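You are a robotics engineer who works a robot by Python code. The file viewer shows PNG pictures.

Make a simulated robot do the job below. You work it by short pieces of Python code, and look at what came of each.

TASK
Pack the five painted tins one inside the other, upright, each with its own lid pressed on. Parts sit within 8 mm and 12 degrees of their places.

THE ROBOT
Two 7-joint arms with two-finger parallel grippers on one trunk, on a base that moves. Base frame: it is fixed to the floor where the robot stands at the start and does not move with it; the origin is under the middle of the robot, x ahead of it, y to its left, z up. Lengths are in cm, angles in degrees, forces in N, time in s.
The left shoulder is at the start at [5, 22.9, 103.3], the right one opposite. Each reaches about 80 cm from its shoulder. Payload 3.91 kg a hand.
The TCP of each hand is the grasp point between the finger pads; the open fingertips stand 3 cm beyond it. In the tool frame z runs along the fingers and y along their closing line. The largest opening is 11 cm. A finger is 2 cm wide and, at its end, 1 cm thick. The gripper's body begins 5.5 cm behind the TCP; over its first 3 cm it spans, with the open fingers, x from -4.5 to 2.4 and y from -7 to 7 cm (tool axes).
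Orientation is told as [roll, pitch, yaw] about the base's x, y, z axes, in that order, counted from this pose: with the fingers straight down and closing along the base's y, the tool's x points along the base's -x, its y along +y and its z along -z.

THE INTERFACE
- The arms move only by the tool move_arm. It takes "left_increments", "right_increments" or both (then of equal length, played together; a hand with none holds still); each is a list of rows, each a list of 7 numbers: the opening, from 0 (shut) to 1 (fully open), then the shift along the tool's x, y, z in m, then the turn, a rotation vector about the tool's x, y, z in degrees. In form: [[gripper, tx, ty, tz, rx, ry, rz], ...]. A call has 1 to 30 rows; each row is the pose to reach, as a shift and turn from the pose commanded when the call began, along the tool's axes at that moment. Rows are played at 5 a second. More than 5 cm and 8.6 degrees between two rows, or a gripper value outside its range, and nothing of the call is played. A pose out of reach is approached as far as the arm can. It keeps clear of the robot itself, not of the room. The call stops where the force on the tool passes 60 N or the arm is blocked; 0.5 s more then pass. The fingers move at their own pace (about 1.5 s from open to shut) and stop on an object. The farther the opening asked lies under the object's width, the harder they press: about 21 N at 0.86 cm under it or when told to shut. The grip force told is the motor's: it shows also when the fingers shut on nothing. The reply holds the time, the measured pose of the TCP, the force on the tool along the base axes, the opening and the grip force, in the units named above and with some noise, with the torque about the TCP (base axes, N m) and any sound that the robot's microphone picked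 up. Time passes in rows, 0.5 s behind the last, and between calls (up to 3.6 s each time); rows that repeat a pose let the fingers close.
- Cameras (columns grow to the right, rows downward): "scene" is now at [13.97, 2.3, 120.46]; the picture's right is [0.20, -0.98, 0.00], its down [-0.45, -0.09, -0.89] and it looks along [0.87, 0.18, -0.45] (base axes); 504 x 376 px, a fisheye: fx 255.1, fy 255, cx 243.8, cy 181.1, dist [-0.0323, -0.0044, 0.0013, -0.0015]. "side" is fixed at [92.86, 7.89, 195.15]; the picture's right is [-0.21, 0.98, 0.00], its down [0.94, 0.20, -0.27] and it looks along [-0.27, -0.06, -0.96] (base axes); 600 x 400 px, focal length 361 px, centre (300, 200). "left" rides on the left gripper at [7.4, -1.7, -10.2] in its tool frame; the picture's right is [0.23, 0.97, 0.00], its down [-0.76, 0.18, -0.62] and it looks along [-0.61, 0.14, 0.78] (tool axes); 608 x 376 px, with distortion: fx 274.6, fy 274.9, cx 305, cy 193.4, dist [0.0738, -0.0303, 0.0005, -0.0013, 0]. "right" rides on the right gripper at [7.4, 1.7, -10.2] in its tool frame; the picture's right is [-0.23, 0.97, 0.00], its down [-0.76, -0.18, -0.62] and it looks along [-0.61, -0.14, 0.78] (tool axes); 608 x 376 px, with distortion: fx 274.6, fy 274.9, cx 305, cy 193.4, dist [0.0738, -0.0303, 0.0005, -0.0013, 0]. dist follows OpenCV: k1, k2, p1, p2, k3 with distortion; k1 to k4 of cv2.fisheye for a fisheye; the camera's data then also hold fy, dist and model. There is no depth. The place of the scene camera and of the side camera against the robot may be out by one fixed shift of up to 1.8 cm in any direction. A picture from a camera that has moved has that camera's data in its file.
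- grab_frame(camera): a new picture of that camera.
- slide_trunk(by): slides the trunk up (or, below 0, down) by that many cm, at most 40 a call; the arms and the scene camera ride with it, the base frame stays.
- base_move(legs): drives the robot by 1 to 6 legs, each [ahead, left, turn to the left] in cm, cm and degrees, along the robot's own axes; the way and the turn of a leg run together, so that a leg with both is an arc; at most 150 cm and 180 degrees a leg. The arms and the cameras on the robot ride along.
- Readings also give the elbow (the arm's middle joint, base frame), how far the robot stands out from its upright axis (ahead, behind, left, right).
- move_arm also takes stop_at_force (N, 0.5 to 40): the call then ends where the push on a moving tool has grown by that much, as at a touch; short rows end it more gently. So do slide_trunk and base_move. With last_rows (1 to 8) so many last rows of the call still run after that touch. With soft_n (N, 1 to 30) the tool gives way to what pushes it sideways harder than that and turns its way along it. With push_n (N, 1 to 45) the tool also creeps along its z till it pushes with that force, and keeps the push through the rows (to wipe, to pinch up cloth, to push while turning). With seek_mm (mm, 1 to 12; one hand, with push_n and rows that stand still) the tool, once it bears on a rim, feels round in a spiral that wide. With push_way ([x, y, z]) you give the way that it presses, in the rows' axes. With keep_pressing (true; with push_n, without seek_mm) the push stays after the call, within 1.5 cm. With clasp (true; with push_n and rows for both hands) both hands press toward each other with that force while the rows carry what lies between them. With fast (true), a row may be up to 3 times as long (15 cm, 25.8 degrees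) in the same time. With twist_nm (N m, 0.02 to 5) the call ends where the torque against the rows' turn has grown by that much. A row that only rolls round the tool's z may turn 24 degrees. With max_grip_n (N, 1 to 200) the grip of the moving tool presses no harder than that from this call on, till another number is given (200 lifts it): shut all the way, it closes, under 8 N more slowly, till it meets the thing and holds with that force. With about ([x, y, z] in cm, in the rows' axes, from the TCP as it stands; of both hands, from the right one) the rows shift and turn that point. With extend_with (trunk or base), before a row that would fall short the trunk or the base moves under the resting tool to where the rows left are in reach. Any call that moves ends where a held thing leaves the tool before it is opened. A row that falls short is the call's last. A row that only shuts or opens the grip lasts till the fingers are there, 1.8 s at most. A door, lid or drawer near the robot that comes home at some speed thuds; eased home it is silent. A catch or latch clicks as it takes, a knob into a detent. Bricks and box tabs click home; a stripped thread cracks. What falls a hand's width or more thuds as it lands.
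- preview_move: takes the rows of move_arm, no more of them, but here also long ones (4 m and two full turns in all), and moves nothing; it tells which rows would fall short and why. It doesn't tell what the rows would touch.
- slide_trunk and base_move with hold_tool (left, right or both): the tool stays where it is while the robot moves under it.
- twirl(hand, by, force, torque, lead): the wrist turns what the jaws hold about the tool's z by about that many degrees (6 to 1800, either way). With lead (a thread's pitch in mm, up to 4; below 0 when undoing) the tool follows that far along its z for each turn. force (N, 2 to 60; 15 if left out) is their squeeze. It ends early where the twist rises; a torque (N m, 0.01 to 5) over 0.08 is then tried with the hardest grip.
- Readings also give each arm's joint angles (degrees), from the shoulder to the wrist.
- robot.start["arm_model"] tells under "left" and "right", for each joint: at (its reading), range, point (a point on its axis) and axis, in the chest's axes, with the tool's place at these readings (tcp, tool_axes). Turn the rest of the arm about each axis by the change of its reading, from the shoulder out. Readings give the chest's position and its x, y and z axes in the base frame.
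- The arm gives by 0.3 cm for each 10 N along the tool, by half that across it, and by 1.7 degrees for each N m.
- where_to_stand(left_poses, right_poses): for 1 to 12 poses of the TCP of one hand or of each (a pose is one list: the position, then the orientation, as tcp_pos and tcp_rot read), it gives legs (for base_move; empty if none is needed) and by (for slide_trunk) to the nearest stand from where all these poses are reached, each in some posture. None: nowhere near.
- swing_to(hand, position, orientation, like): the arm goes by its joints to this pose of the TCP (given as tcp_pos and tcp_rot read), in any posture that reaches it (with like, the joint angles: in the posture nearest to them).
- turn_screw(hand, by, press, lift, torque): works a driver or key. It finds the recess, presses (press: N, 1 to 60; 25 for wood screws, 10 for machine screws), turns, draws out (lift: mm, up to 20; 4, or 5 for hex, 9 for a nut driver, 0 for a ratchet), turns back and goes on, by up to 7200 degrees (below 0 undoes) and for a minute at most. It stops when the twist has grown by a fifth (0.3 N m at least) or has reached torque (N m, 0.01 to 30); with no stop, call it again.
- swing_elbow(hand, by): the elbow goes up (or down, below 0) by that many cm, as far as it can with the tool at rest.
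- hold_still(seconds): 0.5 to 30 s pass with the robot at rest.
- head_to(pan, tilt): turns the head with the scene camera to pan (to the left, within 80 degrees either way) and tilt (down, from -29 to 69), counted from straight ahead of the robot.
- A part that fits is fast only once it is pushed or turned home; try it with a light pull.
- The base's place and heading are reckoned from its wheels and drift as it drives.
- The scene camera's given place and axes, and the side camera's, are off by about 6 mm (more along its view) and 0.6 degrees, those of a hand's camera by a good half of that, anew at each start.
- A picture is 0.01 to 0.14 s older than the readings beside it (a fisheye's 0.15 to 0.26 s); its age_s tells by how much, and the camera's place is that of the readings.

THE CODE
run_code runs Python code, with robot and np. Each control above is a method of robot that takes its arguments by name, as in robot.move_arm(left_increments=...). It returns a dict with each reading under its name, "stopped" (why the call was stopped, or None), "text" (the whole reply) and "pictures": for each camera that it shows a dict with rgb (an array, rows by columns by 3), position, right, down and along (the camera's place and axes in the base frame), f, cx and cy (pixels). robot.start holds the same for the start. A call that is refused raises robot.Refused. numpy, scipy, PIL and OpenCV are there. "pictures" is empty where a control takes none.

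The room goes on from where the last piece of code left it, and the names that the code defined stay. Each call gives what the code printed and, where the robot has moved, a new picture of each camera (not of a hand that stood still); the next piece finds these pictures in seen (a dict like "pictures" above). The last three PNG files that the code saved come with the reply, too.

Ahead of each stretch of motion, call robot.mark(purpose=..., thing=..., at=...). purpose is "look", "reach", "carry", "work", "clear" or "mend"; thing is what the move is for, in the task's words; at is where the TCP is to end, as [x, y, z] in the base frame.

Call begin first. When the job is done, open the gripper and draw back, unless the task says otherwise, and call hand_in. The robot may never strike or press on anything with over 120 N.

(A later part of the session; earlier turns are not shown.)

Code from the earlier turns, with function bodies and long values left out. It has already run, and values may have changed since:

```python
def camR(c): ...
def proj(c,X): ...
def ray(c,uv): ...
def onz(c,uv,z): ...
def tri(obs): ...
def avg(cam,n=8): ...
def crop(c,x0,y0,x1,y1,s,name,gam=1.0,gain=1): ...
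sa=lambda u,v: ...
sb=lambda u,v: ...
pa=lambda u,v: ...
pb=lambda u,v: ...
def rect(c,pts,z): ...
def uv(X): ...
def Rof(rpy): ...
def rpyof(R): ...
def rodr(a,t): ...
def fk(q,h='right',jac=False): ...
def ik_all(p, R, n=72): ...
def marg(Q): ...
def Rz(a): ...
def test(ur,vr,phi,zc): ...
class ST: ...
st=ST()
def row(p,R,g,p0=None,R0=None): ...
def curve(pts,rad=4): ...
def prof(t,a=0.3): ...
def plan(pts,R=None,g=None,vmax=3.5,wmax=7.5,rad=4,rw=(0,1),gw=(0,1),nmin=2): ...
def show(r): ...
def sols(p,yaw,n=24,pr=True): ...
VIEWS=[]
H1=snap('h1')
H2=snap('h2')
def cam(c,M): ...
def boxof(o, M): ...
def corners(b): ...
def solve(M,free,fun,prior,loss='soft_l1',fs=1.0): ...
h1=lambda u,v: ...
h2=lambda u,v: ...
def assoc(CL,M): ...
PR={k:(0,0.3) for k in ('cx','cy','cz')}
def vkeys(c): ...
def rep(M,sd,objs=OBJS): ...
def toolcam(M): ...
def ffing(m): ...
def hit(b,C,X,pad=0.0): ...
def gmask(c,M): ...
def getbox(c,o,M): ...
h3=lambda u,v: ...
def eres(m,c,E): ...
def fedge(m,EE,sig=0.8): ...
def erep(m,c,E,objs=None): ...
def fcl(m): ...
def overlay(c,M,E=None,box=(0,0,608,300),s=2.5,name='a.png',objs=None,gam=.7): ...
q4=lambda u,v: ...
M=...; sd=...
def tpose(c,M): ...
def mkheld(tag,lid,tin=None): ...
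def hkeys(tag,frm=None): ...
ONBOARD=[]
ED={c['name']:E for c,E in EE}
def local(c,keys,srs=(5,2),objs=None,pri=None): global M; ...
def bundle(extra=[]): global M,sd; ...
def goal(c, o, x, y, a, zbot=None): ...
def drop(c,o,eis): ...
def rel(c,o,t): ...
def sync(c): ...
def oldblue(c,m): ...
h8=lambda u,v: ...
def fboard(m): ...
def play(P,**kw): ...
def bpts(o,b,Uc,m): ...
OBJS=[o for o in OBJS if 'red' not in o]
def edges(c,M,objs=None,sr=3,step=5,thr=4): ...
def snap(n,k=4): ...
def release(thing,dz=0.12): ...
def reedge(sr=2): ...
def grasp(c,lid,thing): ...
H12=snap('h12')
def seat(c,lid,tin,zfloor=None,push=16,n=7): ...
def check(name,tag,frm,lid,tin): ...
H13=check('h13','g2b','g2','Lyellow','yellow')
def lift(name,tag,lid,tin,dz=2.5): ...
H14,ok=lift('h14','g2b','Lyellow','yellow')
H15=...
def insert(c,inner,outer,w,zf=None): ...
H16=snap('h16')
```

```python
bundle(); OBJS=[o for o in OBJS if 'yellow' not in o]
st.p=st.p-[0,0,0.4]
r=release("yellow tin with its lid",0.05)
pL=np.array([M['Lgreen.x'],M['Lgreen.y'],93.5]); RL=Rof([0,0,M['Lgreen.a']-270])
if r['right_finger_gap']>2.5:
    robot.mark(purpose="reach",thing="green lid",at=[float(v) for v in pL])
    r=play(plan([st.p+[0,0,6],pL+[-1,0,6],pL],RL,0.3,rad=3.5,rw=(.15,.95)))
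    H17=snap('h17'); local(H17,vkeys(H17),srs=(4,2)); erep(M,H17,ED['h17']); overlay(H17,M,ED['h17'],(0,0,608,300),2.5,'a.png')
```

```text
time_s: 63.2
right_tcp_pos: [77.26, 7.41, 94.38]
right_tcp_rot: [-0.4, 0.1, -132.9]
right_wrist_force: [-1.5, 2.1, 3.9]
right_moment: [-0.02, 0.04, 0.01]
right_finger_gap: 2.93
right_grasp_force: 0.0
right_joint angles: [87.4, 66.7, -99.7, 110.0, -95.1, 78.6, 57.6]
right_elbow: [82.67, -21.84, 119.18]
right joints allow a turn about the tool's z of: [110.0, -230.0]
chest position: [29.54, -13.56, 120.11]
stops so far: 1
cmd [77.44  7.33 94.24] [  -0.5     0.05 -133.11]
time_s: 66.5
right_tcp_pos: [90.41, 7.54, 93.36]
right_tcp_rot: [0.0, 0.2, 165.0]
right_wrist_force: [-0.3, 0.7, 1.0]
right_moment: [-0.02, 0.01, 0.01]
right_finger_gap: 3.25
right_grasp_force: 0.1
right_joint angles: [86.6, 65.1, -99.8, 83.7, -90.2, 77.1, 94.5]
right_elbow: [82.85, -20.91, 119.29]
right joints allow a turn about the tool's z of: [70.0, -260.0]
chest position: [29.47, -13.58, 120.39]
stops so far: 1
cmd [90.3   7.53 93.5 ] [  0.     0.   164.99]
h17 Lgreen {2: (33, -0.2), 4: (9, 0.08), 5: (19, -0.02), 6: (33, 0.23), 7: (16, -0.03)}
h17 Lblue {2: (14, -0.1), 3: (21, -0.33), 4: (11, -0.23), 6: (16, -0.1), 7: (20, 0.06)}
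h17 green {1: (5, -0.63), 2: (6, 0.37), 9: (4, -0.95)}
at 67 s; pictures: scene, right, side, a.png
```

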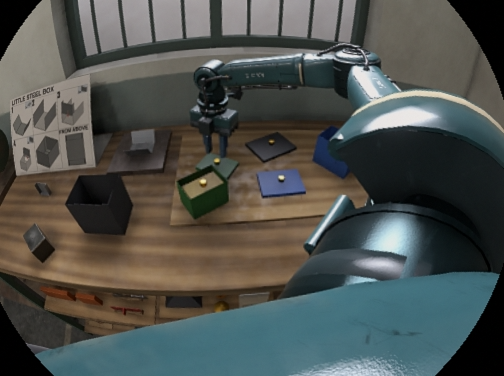

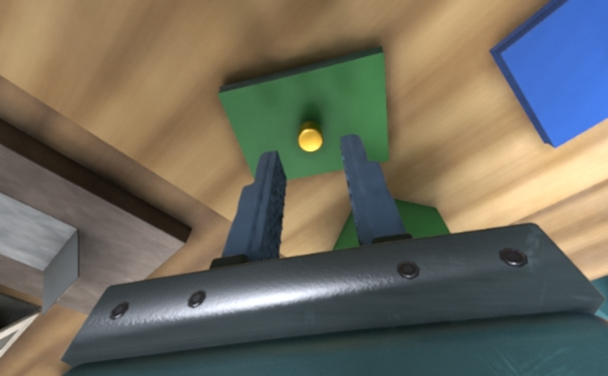

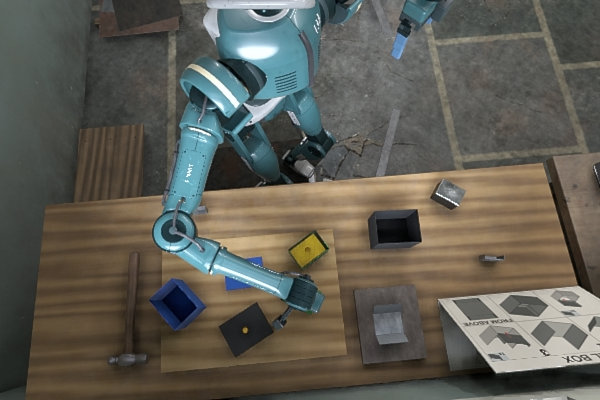

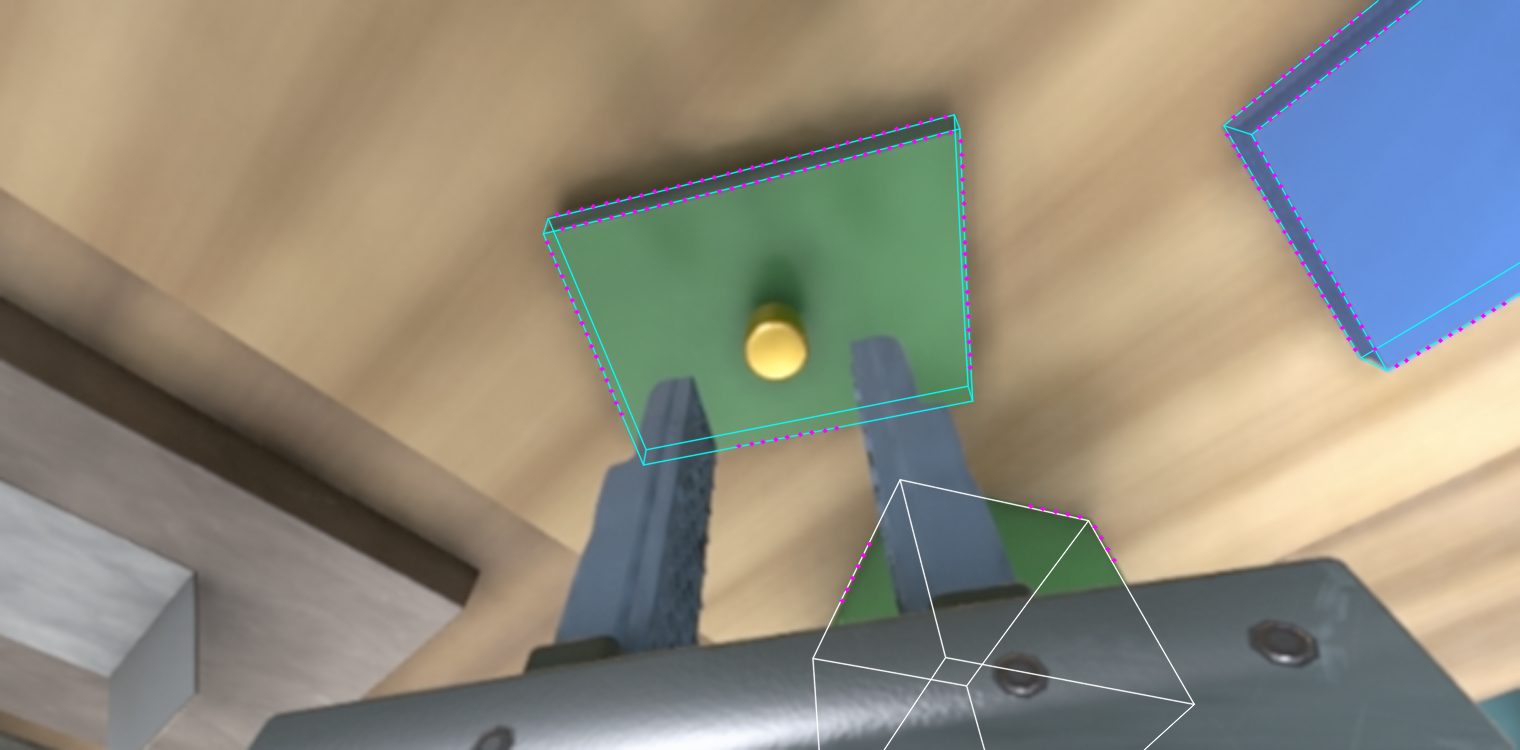

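```python
bundle(); r=grasp(H17,'Lgreen','green lid')
H18=snap('h18'); H18['held']=mkheld('g3','Lgreen'); ks=hkeys('g3'); ONBOARD.append((H18,'Lgreen'))
local(H18,ks+vkeys(H18)); erep(M,H18,ED['h18']); bundle(); print(np.array([M[k] for k in ks]))
if 1.3<r['right_finger_gap']<1.7:
    p,R=goal(H18,'Lgreen',M['green.x'],M['green.y'],(M['green.a'],62),M['zb']+M['green.H']+1.8); print(p,rpyof(R))
    robot.mark(purpose="carry",thing="green lid",at=[float(v) for v in p])
    r=play(plan([st.p+[0,0,10.5],p],R,vmax=2.6,rad=3.5,rw=(.25,.95)))
    H19=snap('h19'); H19['held']=mkheld('g3','Lgreen'); H19['skip']=[('Lgreen',0)]
    local(H19,vkeys(H19)); bundle(); erep(M,H19,ED['h19']); rel(H19,'Lgreen','green'); print(np.array([M[k] for k in vkeys(H19)]))
    overlay(H19,M,ED['h19'],(160,0,460,250),4.5,'a.png')
```

```text
grasp [90.37  7.55 90.01] [ -0.1   -0.22 164.9 ]
time_s: 68.4
right_tcp_pos: [90.33, 7.55, 89.87]
right_tcp_rot: [0.1, 0.2, 165.0]
right_wrist_force: [0.2, 0.2, 1.5]
right_moment: [-0.01, 0.0, 0.0]
right_finger_gap: 3.25
right_grasp_force: 0.1
right_joint angles: [82.5, 63.6, -100.6, 81.4, -91.0, 72.5, 94.0]
right_elbow: [83.03, -20.11, 118.36]
right joints allow a turn about the tool's z of: [70.0, -260.0]
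chest position: [29.46, -13.58, 120.39]
stops so far: 1
cmd [90.37  7.55 90.01] [ -0.1   -0.22 164.9 ]
time_s: 69.2
right_tcp_pos: [90.34, 7.55, 89.88]
right_tcp_rot: [0.0, 0.2, 165.0]
right_wrist_force: [1.0, 0.6, -0.4]
right_mean force: [0.25, 0.37, 0.26]
right_moment: [0.01, 0.01, -0.03]
right_finger_gap: 1.47
right_grasp_force: 20.7
right_joint angles: [82.5, 63.6, -100.6, 81.4, -91.0, 72.5, 94.0]
right_elbow: [83.03, -20.11, 118.36]
right joints allow a turn about the tool's z of: [70.0, -260.0]
chest position: [29.46, -13.58, 120.39]
stops so far: 1
cmd [90.37  7.55 90.01] [ -0.1   -0.22 164.9 ]
h18 Lgreen {0: (38, -0.13), 4: (41, 0.12), 5: (19, -0.24), 6: (6, -0.25), 7: (23, -0.17)}
h18 Lblue {2: (18, 0.05), 3: (23, -0.26), 4: (1, -0.71), 6: (14, -0.06), 7: (22, 0.24)}
h18 green {1: (3, -0.09)}
[ 0.01  0.01  3.09 -0.18  0.06 -0.06]
[77.46  7.46 98.86] [  -0.08   -0.32 -133.07]
time_s: 72.8
right_tcp_pos: [77.35, 7.36, 98.69]
right_tcp_rot: [-0.1, -0.2, -133.3]
right_wrist_force: [-0.5, -0.6, -0.7]
right_moment: [0.02, -0.02, -0.01]
right_finger_gap: 1.47
right_grasp_force: 20.6
right_joint angles: [89.7, 67.3, -95.1, 110.8, -91.7, 85.1, 57.6]
right_elbow: [82.93, -22.17, 120.48]
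right joints allow a turn about the tool's z of: [110.0, -230.0]
chest position: [29.51, -13.65, 120.69]
stops so far: 1
cmd [77.46  7.46 98.86] [  -0.08   -0.32 -133.07]
h19 Lgreen {4: (41, -0.01), 5: (19, -0.05), 6: (6, -0.01), 7: (23, -0.05)}
h19 Lblue {2: (15, 0.89), 3: (25, 0.13), 4: (21, 0.21), 5: (9, -0.25), 7: (25, -0.1)}
h19 black {1: (22, 0.13), 9: (15, -0.06)}
h19 green {2: (25, 0.09), 10: (6, -1.05), 11: (7, 1.07), 14: (33, 0.15)}
Lgreen vs green long,short [0.07 0.12] bottom over rim 1.72 over floor 8.83 tilt [-0.32 -0.02] yaw -0.43
[-0.07 -0.01 -0.03 -0.02 -0.04 -0.05]
at 73 s; pictures: scene, right, side, a.png
```

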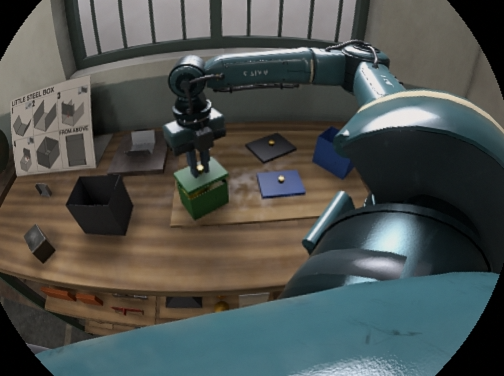

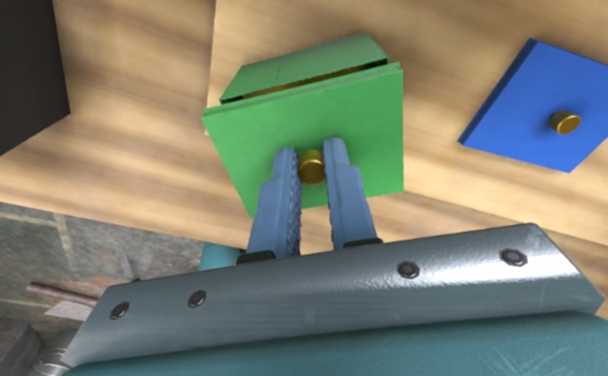

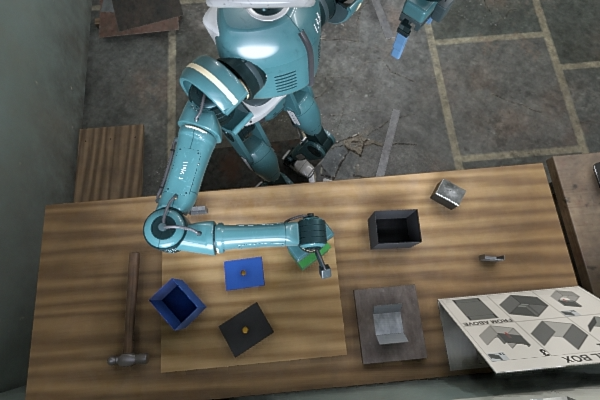

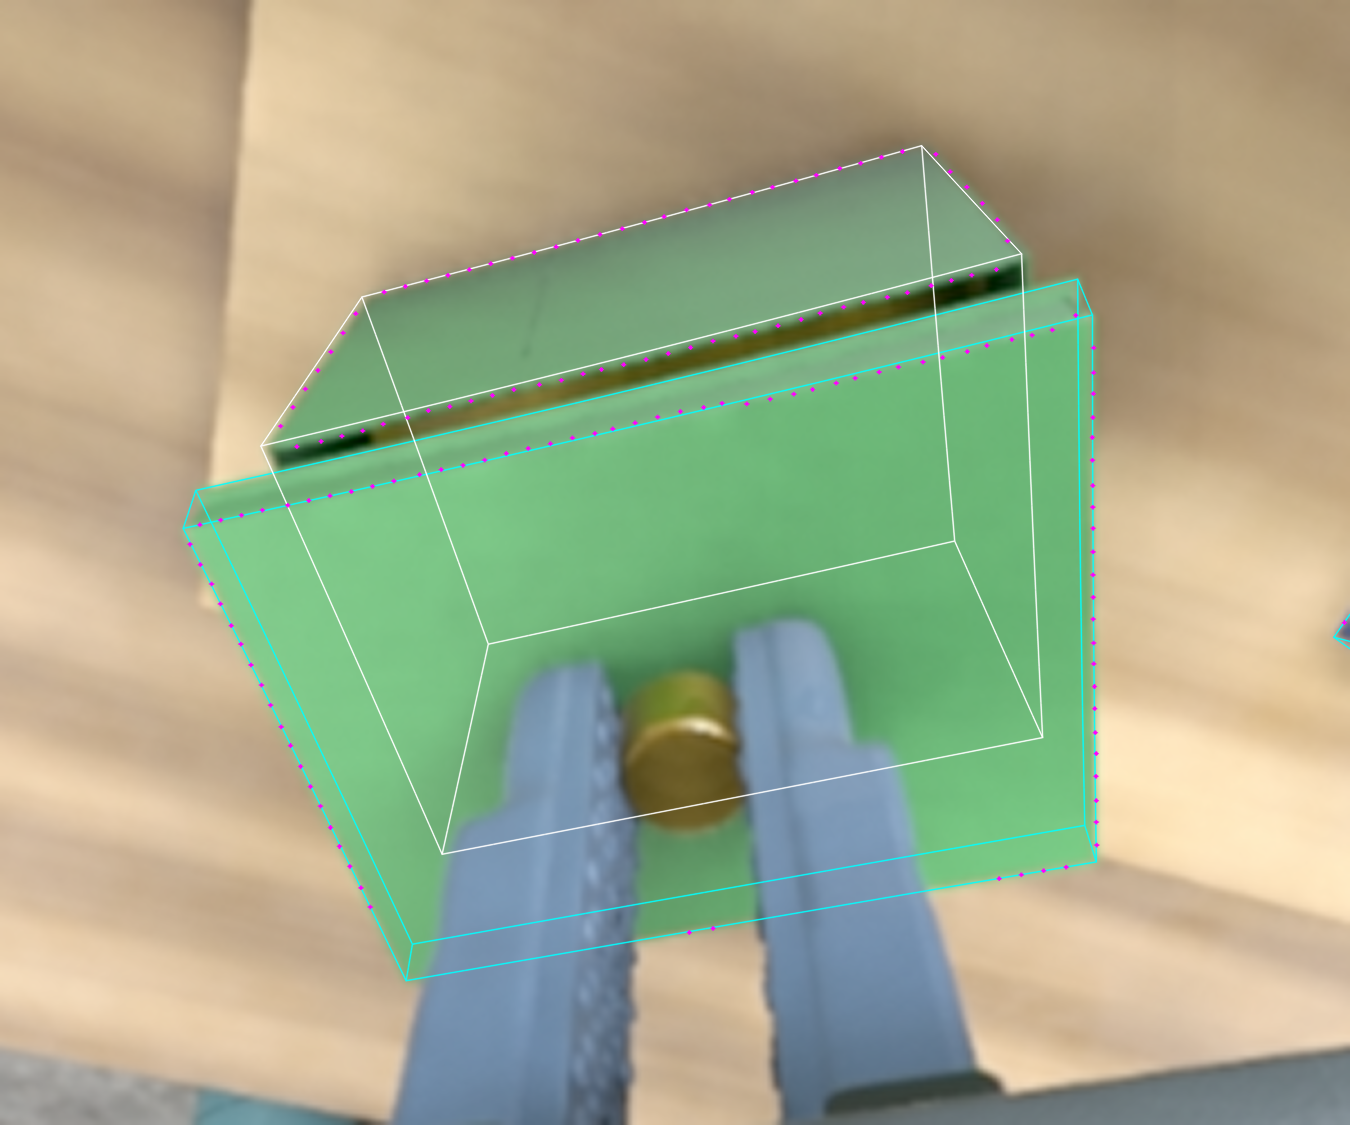

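```python
def moved(o,tag,since):
    for k in 'xya': M[tag+'_'+k]=M[o+'.'+k]; PR[tag+'_'+k]=(M[o+'.'+k],2)
    def old(c,m): return np.array([m[tag+'_x'],m[tag+'_y'],m['zt'] if o=='black' else m['zb']]),Rz(m[tag+'_a']),np.array([m[o+'.L'],m[o+'.W'],m['hl'] if o[0]=='L' else m[o+'.H']])
    for c in VIEWS:
        if c is since: break
        c['held']=dict(c.get('held',{})); c['held'][o]=old
def refit(c,o):
    local(c,[o+'.'+k for k in 'xya'],srs=(3,2),objs=[o]); erep(M,c,ED[c['name']],[o])
moved('green','green0',H17); refit(H19,'green'); rel(H19,'Lgreen','green')
r=seat(H19,'Lgreen','green'); H20=check('h20','g3b','g3','Lgreen','green'); crop(H20,160,0,460,250,4.5,'b.png',.9)
```

```text
h19 green {2: (25, 0.08), 10: (6, 0.17), 11: (7, 0.27), 14: (33, 0.11)}
Lgreen vs green long,short [0.15 0.12] bottom over rim 1.72 over floor 8.83 tilt [-0.32 -0.02] yaw -0.53
rim-level tcp [77.64  7.43 97.14] [  -0.1     0.01 -132.54] home z 96.33829019362814
time_s: 74.0
right_tcp_pos: [77.53, 7.45, 97.12]
right_tcp_rot: [0.2, 0.0, -132.7]
right_wrist_force: [-0.1, 1.2, -0.8]
right_moment: [0.02, 0.03, -0.05]
right_finger_gap: 1.47
right_grasp_force: 21.1
right_joint angles: [87.8, 67.1, -96.0, 110.4, -93.8, 83.0, 57.0]
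right_elbow: [82.92, -22.04, 119.96]
right joints allow a turn about the tool's z of: [110.0, -230.0]
chest position: [29.51, -13.65, 120.69]
stops so far: 1
cmd [77.64  7.43 97.24] [  -0.1     0.01 -132.54]
time_s: 75.6
right_tcp_pos: [77.5, 7.45, 96.25]
right_tcp_rot: [0.2, 0.1, -132.8]
right_wrist_force: [-1.3, -3.8, 14.8]
right_mean force: [-0.67, -2.44, 10.11]
right_moment: [-0.08, 0.06, -0.02]
right_finger_gap: 1.47
right_grasp_force: 21.4
right_joint angles: [86.6, 66.8, -96.2, 110.1, -94.8, 81.7, 57.1]
right_elbow: [83.06, -21.84, 119.63]
right joints allow a turn about the tool's z of: [110.0, -230.0]
chest position: [29.36, -13.65, 120.65]
heard: snap
stops so far: 1
cmd [77.64  7.43 95.92] [  -0.1     0.01 -132.54]
Lgreen vs green long,short [0.01 0.01] bottom over rim -0.84 over floor 6.27 tilt [ 0.32 -0.31] yaw -0.36
h20 Lgreen {4: (40, 0.05), 5: (19, -0.03), 6: (6, 0.34), 7: (23, 0.04)}
h20 green {2: (27, -0.09), 10: (5, -0.2), 11: (5, 0.11)}
[-0.02 -0.    3.1  -0.53 -0.05  0.1 ]
at 76 s; pictures: scene, right, side, b.png
```

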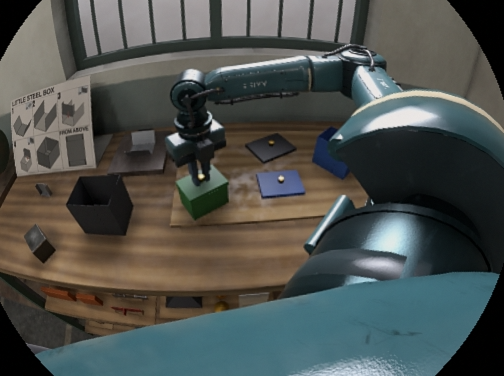

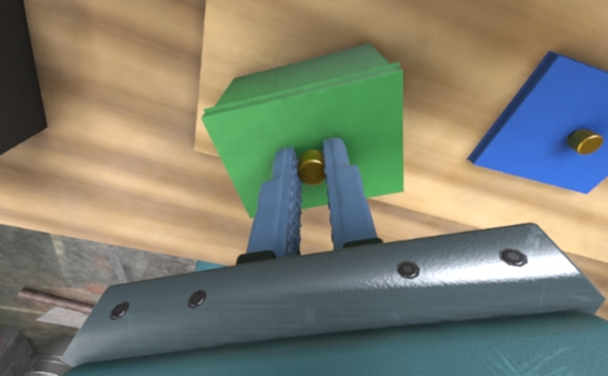

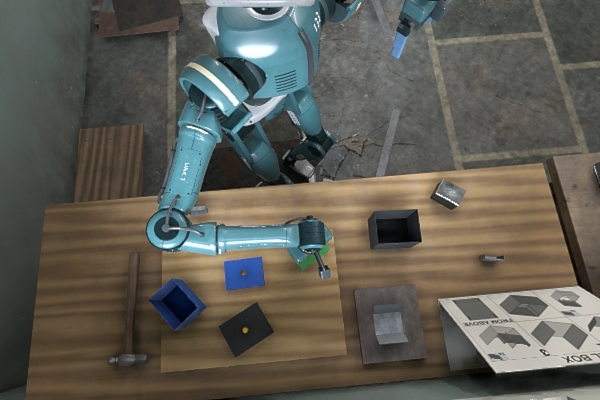

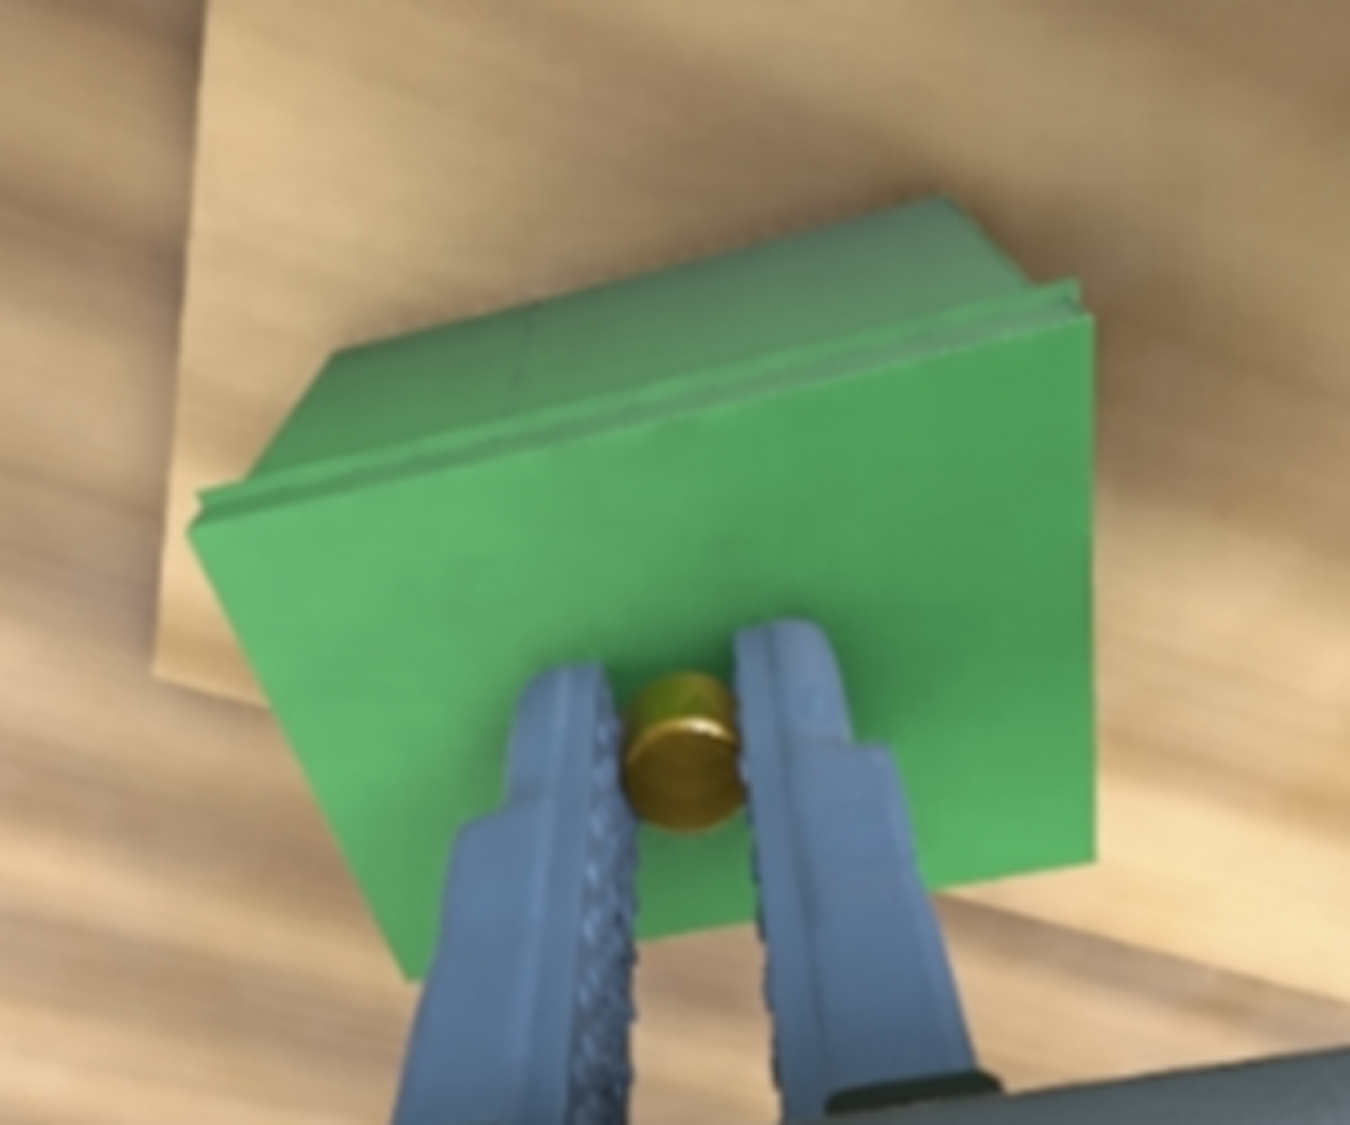

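```python
H21,ok=lift('h21','g3b','Lgreen','green'); print(ok); overlay(H21,M,ED['h21'],(160,0,460,250),3,'b.png',gam=.9); print(np.array([M[k] for k in hkeys('g3b')]))
if ok:
    p,R=goal(H21,'green',M['blue.x'],M['blue.y'],(M['blue.a'],-82),98.8); print(p,rpyof(R))
    P=plan([st.p+[0,0,4],[88,-9,p[2]],p],R,vmax=2.5,rad=8,rw=(.1,.95)); t=robot.preview_move(right_increments=[row(*x) for x in P]+[row(p-[0,0,13],R,0)])['text']; print(len(P),t)
    if 'every row' in t:
        robot.mark(purpose="carry",thing="green tin with its lid",at=[float(v) for v in p])
        r=play(P); H22=snap('h22'); H22['held']=mkheld('g3b','Lgreen','green'); H22['skip']=[('Lgreen',0)]; overlay(H22,M,None,(100,0,520,260),3.5,'a.png',gam=.8)
```

```text
time_s: 76.9
right_tcp_pos: [77.62, 7.3, 97.89]
right_tcp_rot: [0.3, 0.0, -132.8]
right_wrist_force: [-0.2, 0.2, -5.7]
right_moment: [0.04, 0.0, 0.03]
right_finger_gap: 1.47
right_grasp_force: 20.4
right_joint angles: [88.2, 67.4, -94.7, 110.8, -93.1, 84.4, 57.0]
right_elbow: [83.05, -22.3, 120.07]
right joints allow a turn about the tool's z of: [110.0, -230.0]
chest position: [29.52, -13.49, 120.72]
stops so far: 1
cmd [77.64  7.43 98.42] [  -0.1     0.01 -132.54]
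h21 Lgreen {4: (40, -0.04), 5: (19, -0.06), 6: (6, 0.22), 7: (23, 0.01)}
h21 Lblue {2: (15, 0.92), 3: (25, 0.03), 4: (21, 0.16), 5: (9, -0.33), 7: (25, -0.15)}
h21 black {1: (23, 0.07), 9: (13, -0.03)}
h21 green {0: (27, 0.04), 8: (5, -0.09), 9: (6, 0.05)}
offset [-0.16 -0.02 -0.38]
True
[-0.01 -0.    3.1  -0.31 -0.05  0.04]
[ 98.77 -25.47 109.5 ] [ -0.53  -0.12 146.05]
25 every row is in reach
time_s: 82.8
right_tcp_pos: [98.63, -25.63, 109.07]
right_tcp_rot: [-0.6, -0.1, 146.0]
right_wrist_force: [-0.1, -1.0, -5.6]
right_moment: [-0.01, -0.03, 0.01]
right_finger_gap: 1.47
right_grasp_force: 20.8
right_joint angles: [97.8, 107.7, -80.4, 85.4, -93.6, 106.2, 71.7]
right_elbow: [74.41, -41.75, 119.61]
right joints allow a turn about the tool's z of: [100.0, -240.0]
chest position: [29.51, -13.54, 120.36]
stops so far: 1
cmd [ 98.77 -25.47 109.5 ] [ -0.53  -0.12 146.05]
at 83 s; pictures: scene, right, side, b.png, a.png
```

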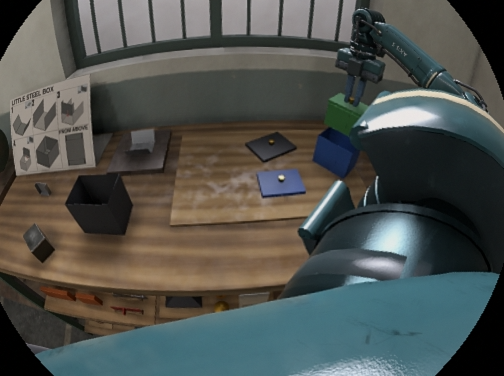

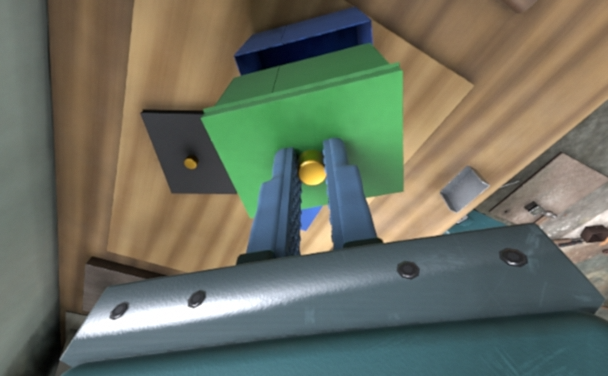

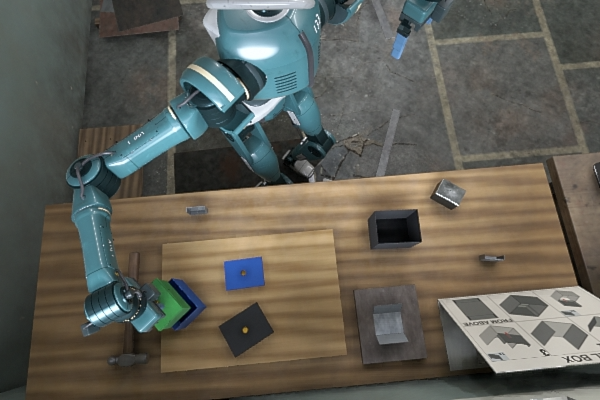

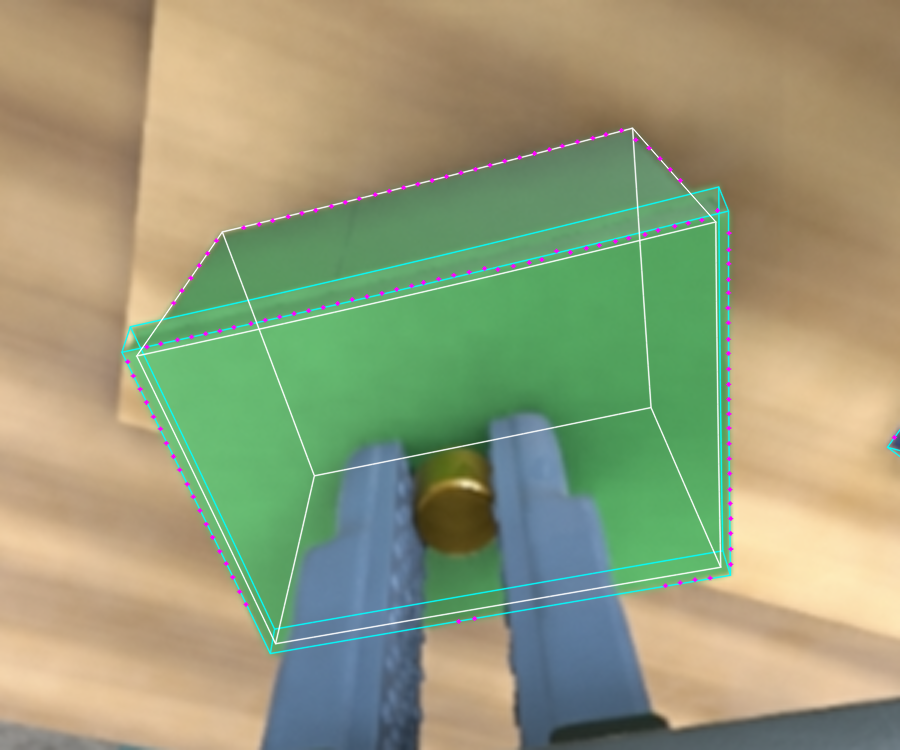

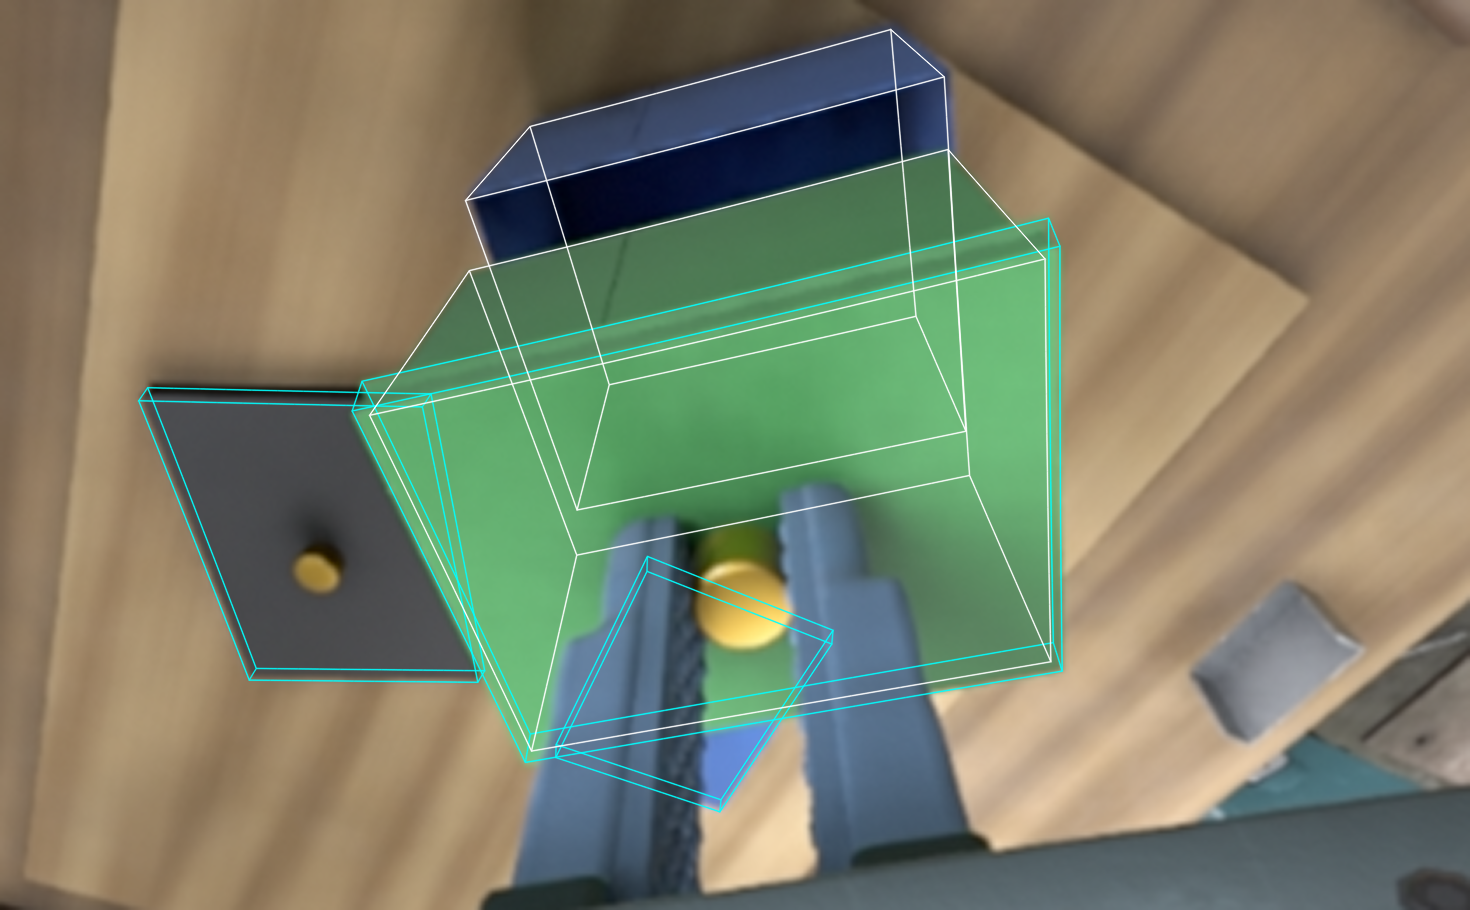

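```python
local(H22,vkeys(H22),srs=(4,2)); bundle(); ED['h22']=edges(H22,M,sr=2); bundle(); erep(M,H22,ED['h22']); rel(H22,'green','blue'); print(np.array([M[k] for k in vkeys(H22)]))
moved('blue','blue1',H22)
for c in (H1,H2): c['held']['blue']=oldblue
refit(H22,'blue'); rel(H22,'green','blue')
r=insert(H22,'green','blue',5); H23=snap('h23'); H23['held']=mkheld('g3b','Lgreen','green'); H23['objs']=[o for o in OBJS if 'green' not in o]
local(H23,vkeys(H23),srs=(4,2)); erep(M,H23,ED['h23']); rel(H23,'green','blue'); overlay(H23,M,ED['h23'],(140,0,460,260),4,'a.png',['blue','Lgreen'],gam=.8)
```

```text
h22 green {0: (27, -0.27), 8: (4, 0.2), 9: (6, 0.01)}
h22 blue {2: (21, -0.04), 5: (3, -0.18), 7: (3, 0.34), 10: (3, -0.3), 11: (5, 0.06), 14: (27, 0.01)}
h22 Lgreen {4: (41, -0.02), 5: (19, -0.27), 6: (6, 0.05), 7: (23, -0.01)}
h22 Lblue {4: (3, 0.06)}
h22 Lblack {1: (10, 0.13), 5: (10, -0.31), 6: (16, 0.04), 7: (12, -0.13)}
green vs blue long,short [0.02 0.01] bottom over rim 3.81 over floor 12.97 tilt [-0.04  0.57] yaw 0.33
[-0.02  0.09  0.02  0.1   0.02  0.  ]
h22 blue {2: (21, -0.01), 5: (3, 0.03), 7: (3, 0.15), 10: (3, -0.06), 11: (5, -0.07), 14: (27, -0.02)}
green vs blue long,short [0.04 0.01] bottom over rim 3.81 over floor 12.97 tilt [-0.04  0.57] yaw 0.26
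floor tcp [ 98.81 -25.42  96.64] [  0.04  -0.07 145.78]
time_s: 89.4
right_tcp_pos: [98.76, -25.6, 96.29]
right_tcp_rot: [-0.1, 0.1, 145.5]
right_wrist_force: [-0.3, -0.4, -5.0]
right_moment: [0.03, -0.04, -0.01]
right_finger_gap: 1.47
right_grasp_force: 20.6
right_joint angles: [92.5, 109.1, -100.5, 86.5, -90.5, 81.7, 72.6]
right_elbow: [73.82, -42.13, 119.55]
right joints allow a turn about the tool's z of: [100.0, -240.0]
chest position: [29.61, -13.65, 120.35]
stops so far: 1
stopped in row 29 (right hand): the force on the tool changed by as much as was asked; the commanded pose now lies on the row's line, as far along as the tool got
cmd [ 98.81 -25.42  96.36] [  0.04  -0.07 145.78]
h23 blue {2: (32, 0.08), 4: (10, 0.02), 5: (30, -0.1), 7: (25, -0.17), 10: (11, 0.3), 11: (14, 0.01), 14: (51, 0.02)}
h23 Lblue {5: (3, -0.1)}
h23 Lblack {0: (18, 0.34), 1: (22, 0.07), 4: (17, 0.05), 5: (22, -0.31), 6: (21, 0.2), 7: (9, -0.24)}
green vs blue long,short [ 0.03 -0.01] bottom over rim -9.08 over floor 0.07 tilt [0.3  0.07] yaw -0.15
at 89 s; pictures: scene, right, side, a.png
```

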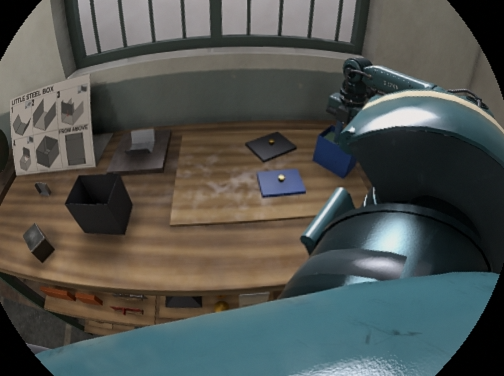

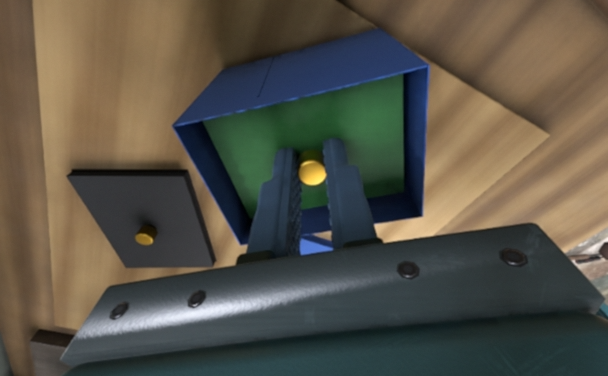

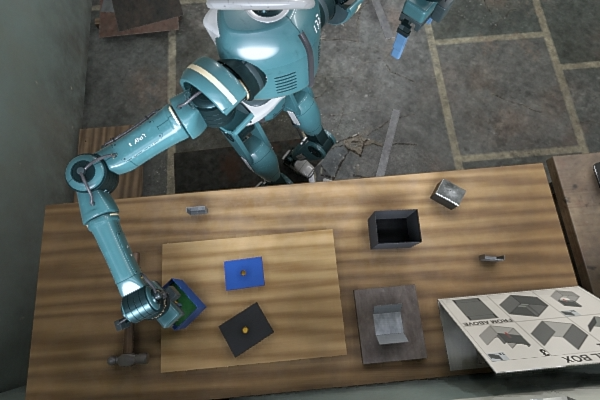

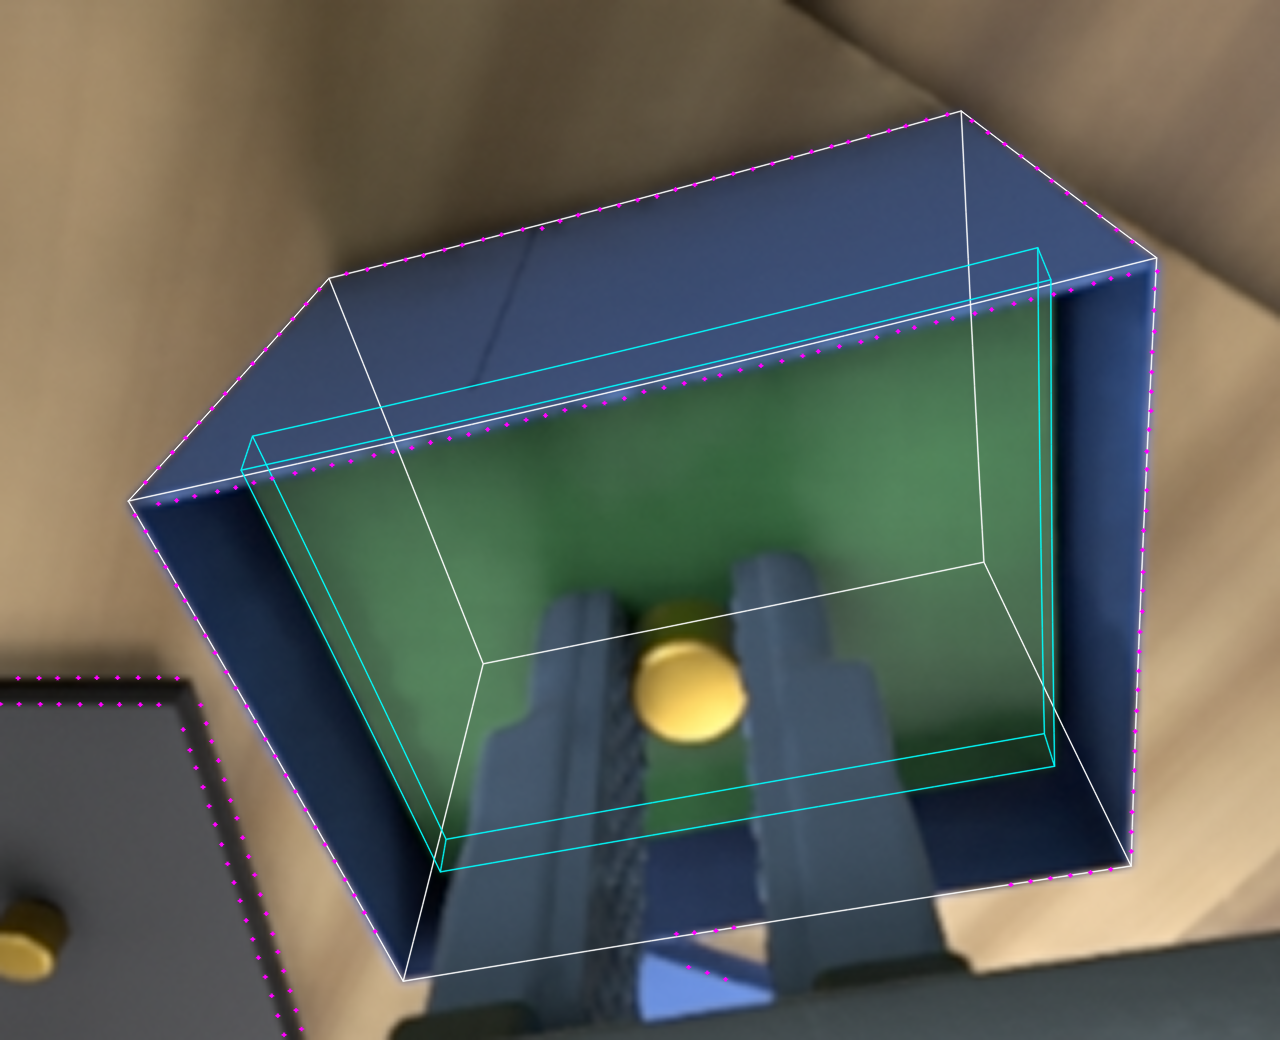

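```python
bundle(); OBJS=[o for o in OBJS if 'green' not in o]
r=release("green tin with its lid",0.06)
pL=np.array([M['Lblue.x'],M['Lblue.y'],93.5]); RL=Rof([0,0,M['Lblue.a']-270])
if r['right_finger_gap']>2.5:
    robot.mark(purpose="reach",thing="blue lid",at=[float(v) for v in pL])
    r=play(plan([st.p+[0,0,6],pL+[0.7,-1,7.5],pL],RL,0.3,rad=3.8,rw=(.15,.95)))
    H24=snap('h24'); local(H24,vkeys(H24),srs=(4,2)); erep(M,H24,ED['h24']); overlay(H24,M,ED['h24'],(0,0,608,300),2.5,'a.png')
```

```text
time_s: 90.5
right_tcp_pos: [98.77, -25.6, 96.29]
right_tcp_rot: [-0.2, 0.1, 145.5]
right_wrist_force: [-0.5, 0.9, 2.6]
right_moment: [-0.02, 0.08, -0.07]
right_finger_gap: 2.97
right_grasp_force: 0.0
right_joint angles: [92.5, 109.0, -100.6, 86.3, -90.4, 81.5, 72.4]
right_elbow: [74.11, -42.15, 119.61]
right joints allow a turn about the tool's z of: [100.0, -240.0]
chest position: [29.56, -13.64, 120.36]
stops so far: 1
cmd [ 98.81 -25.42  96.3 ] [  0.04  -0.07 145.78]
time_s: 93.4
right_tcp_pos: [86.97, -10.26, 93.29]
right_tcp_rot: [0.0, 0.1, -162.1]
right_wrist_force: [0.2, 0.8, 0.2]
right_moment: [-0.01, 0.0, 0.0]
right_finger_gap: 3.29
right_grasp_force: 0.0
right_joint angles: [83.5, 98.3, -99.4, 112.1, -95.3, 74.9, 57.1]
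right_elbow: [77.53, -37.61, 120.59]
right joints allow a turn about the tool's z of: [110.0, -230.0]
chest position: [29.58, -13.64, 120.38]
stops so far: 1
cmd [ 87.01 -10.16  93.5 ] [   0.     -0.   -162.03]
h24 blue {0: (5, -0.58)}
h24 Lblue {2: (38, -0.16), 4: (9, -0.13), 5: (26, -0.11), 6: (39, 0.05), 7: (18, -0.14)}
at 93 s; pictures: scene, right, side, a.png
```

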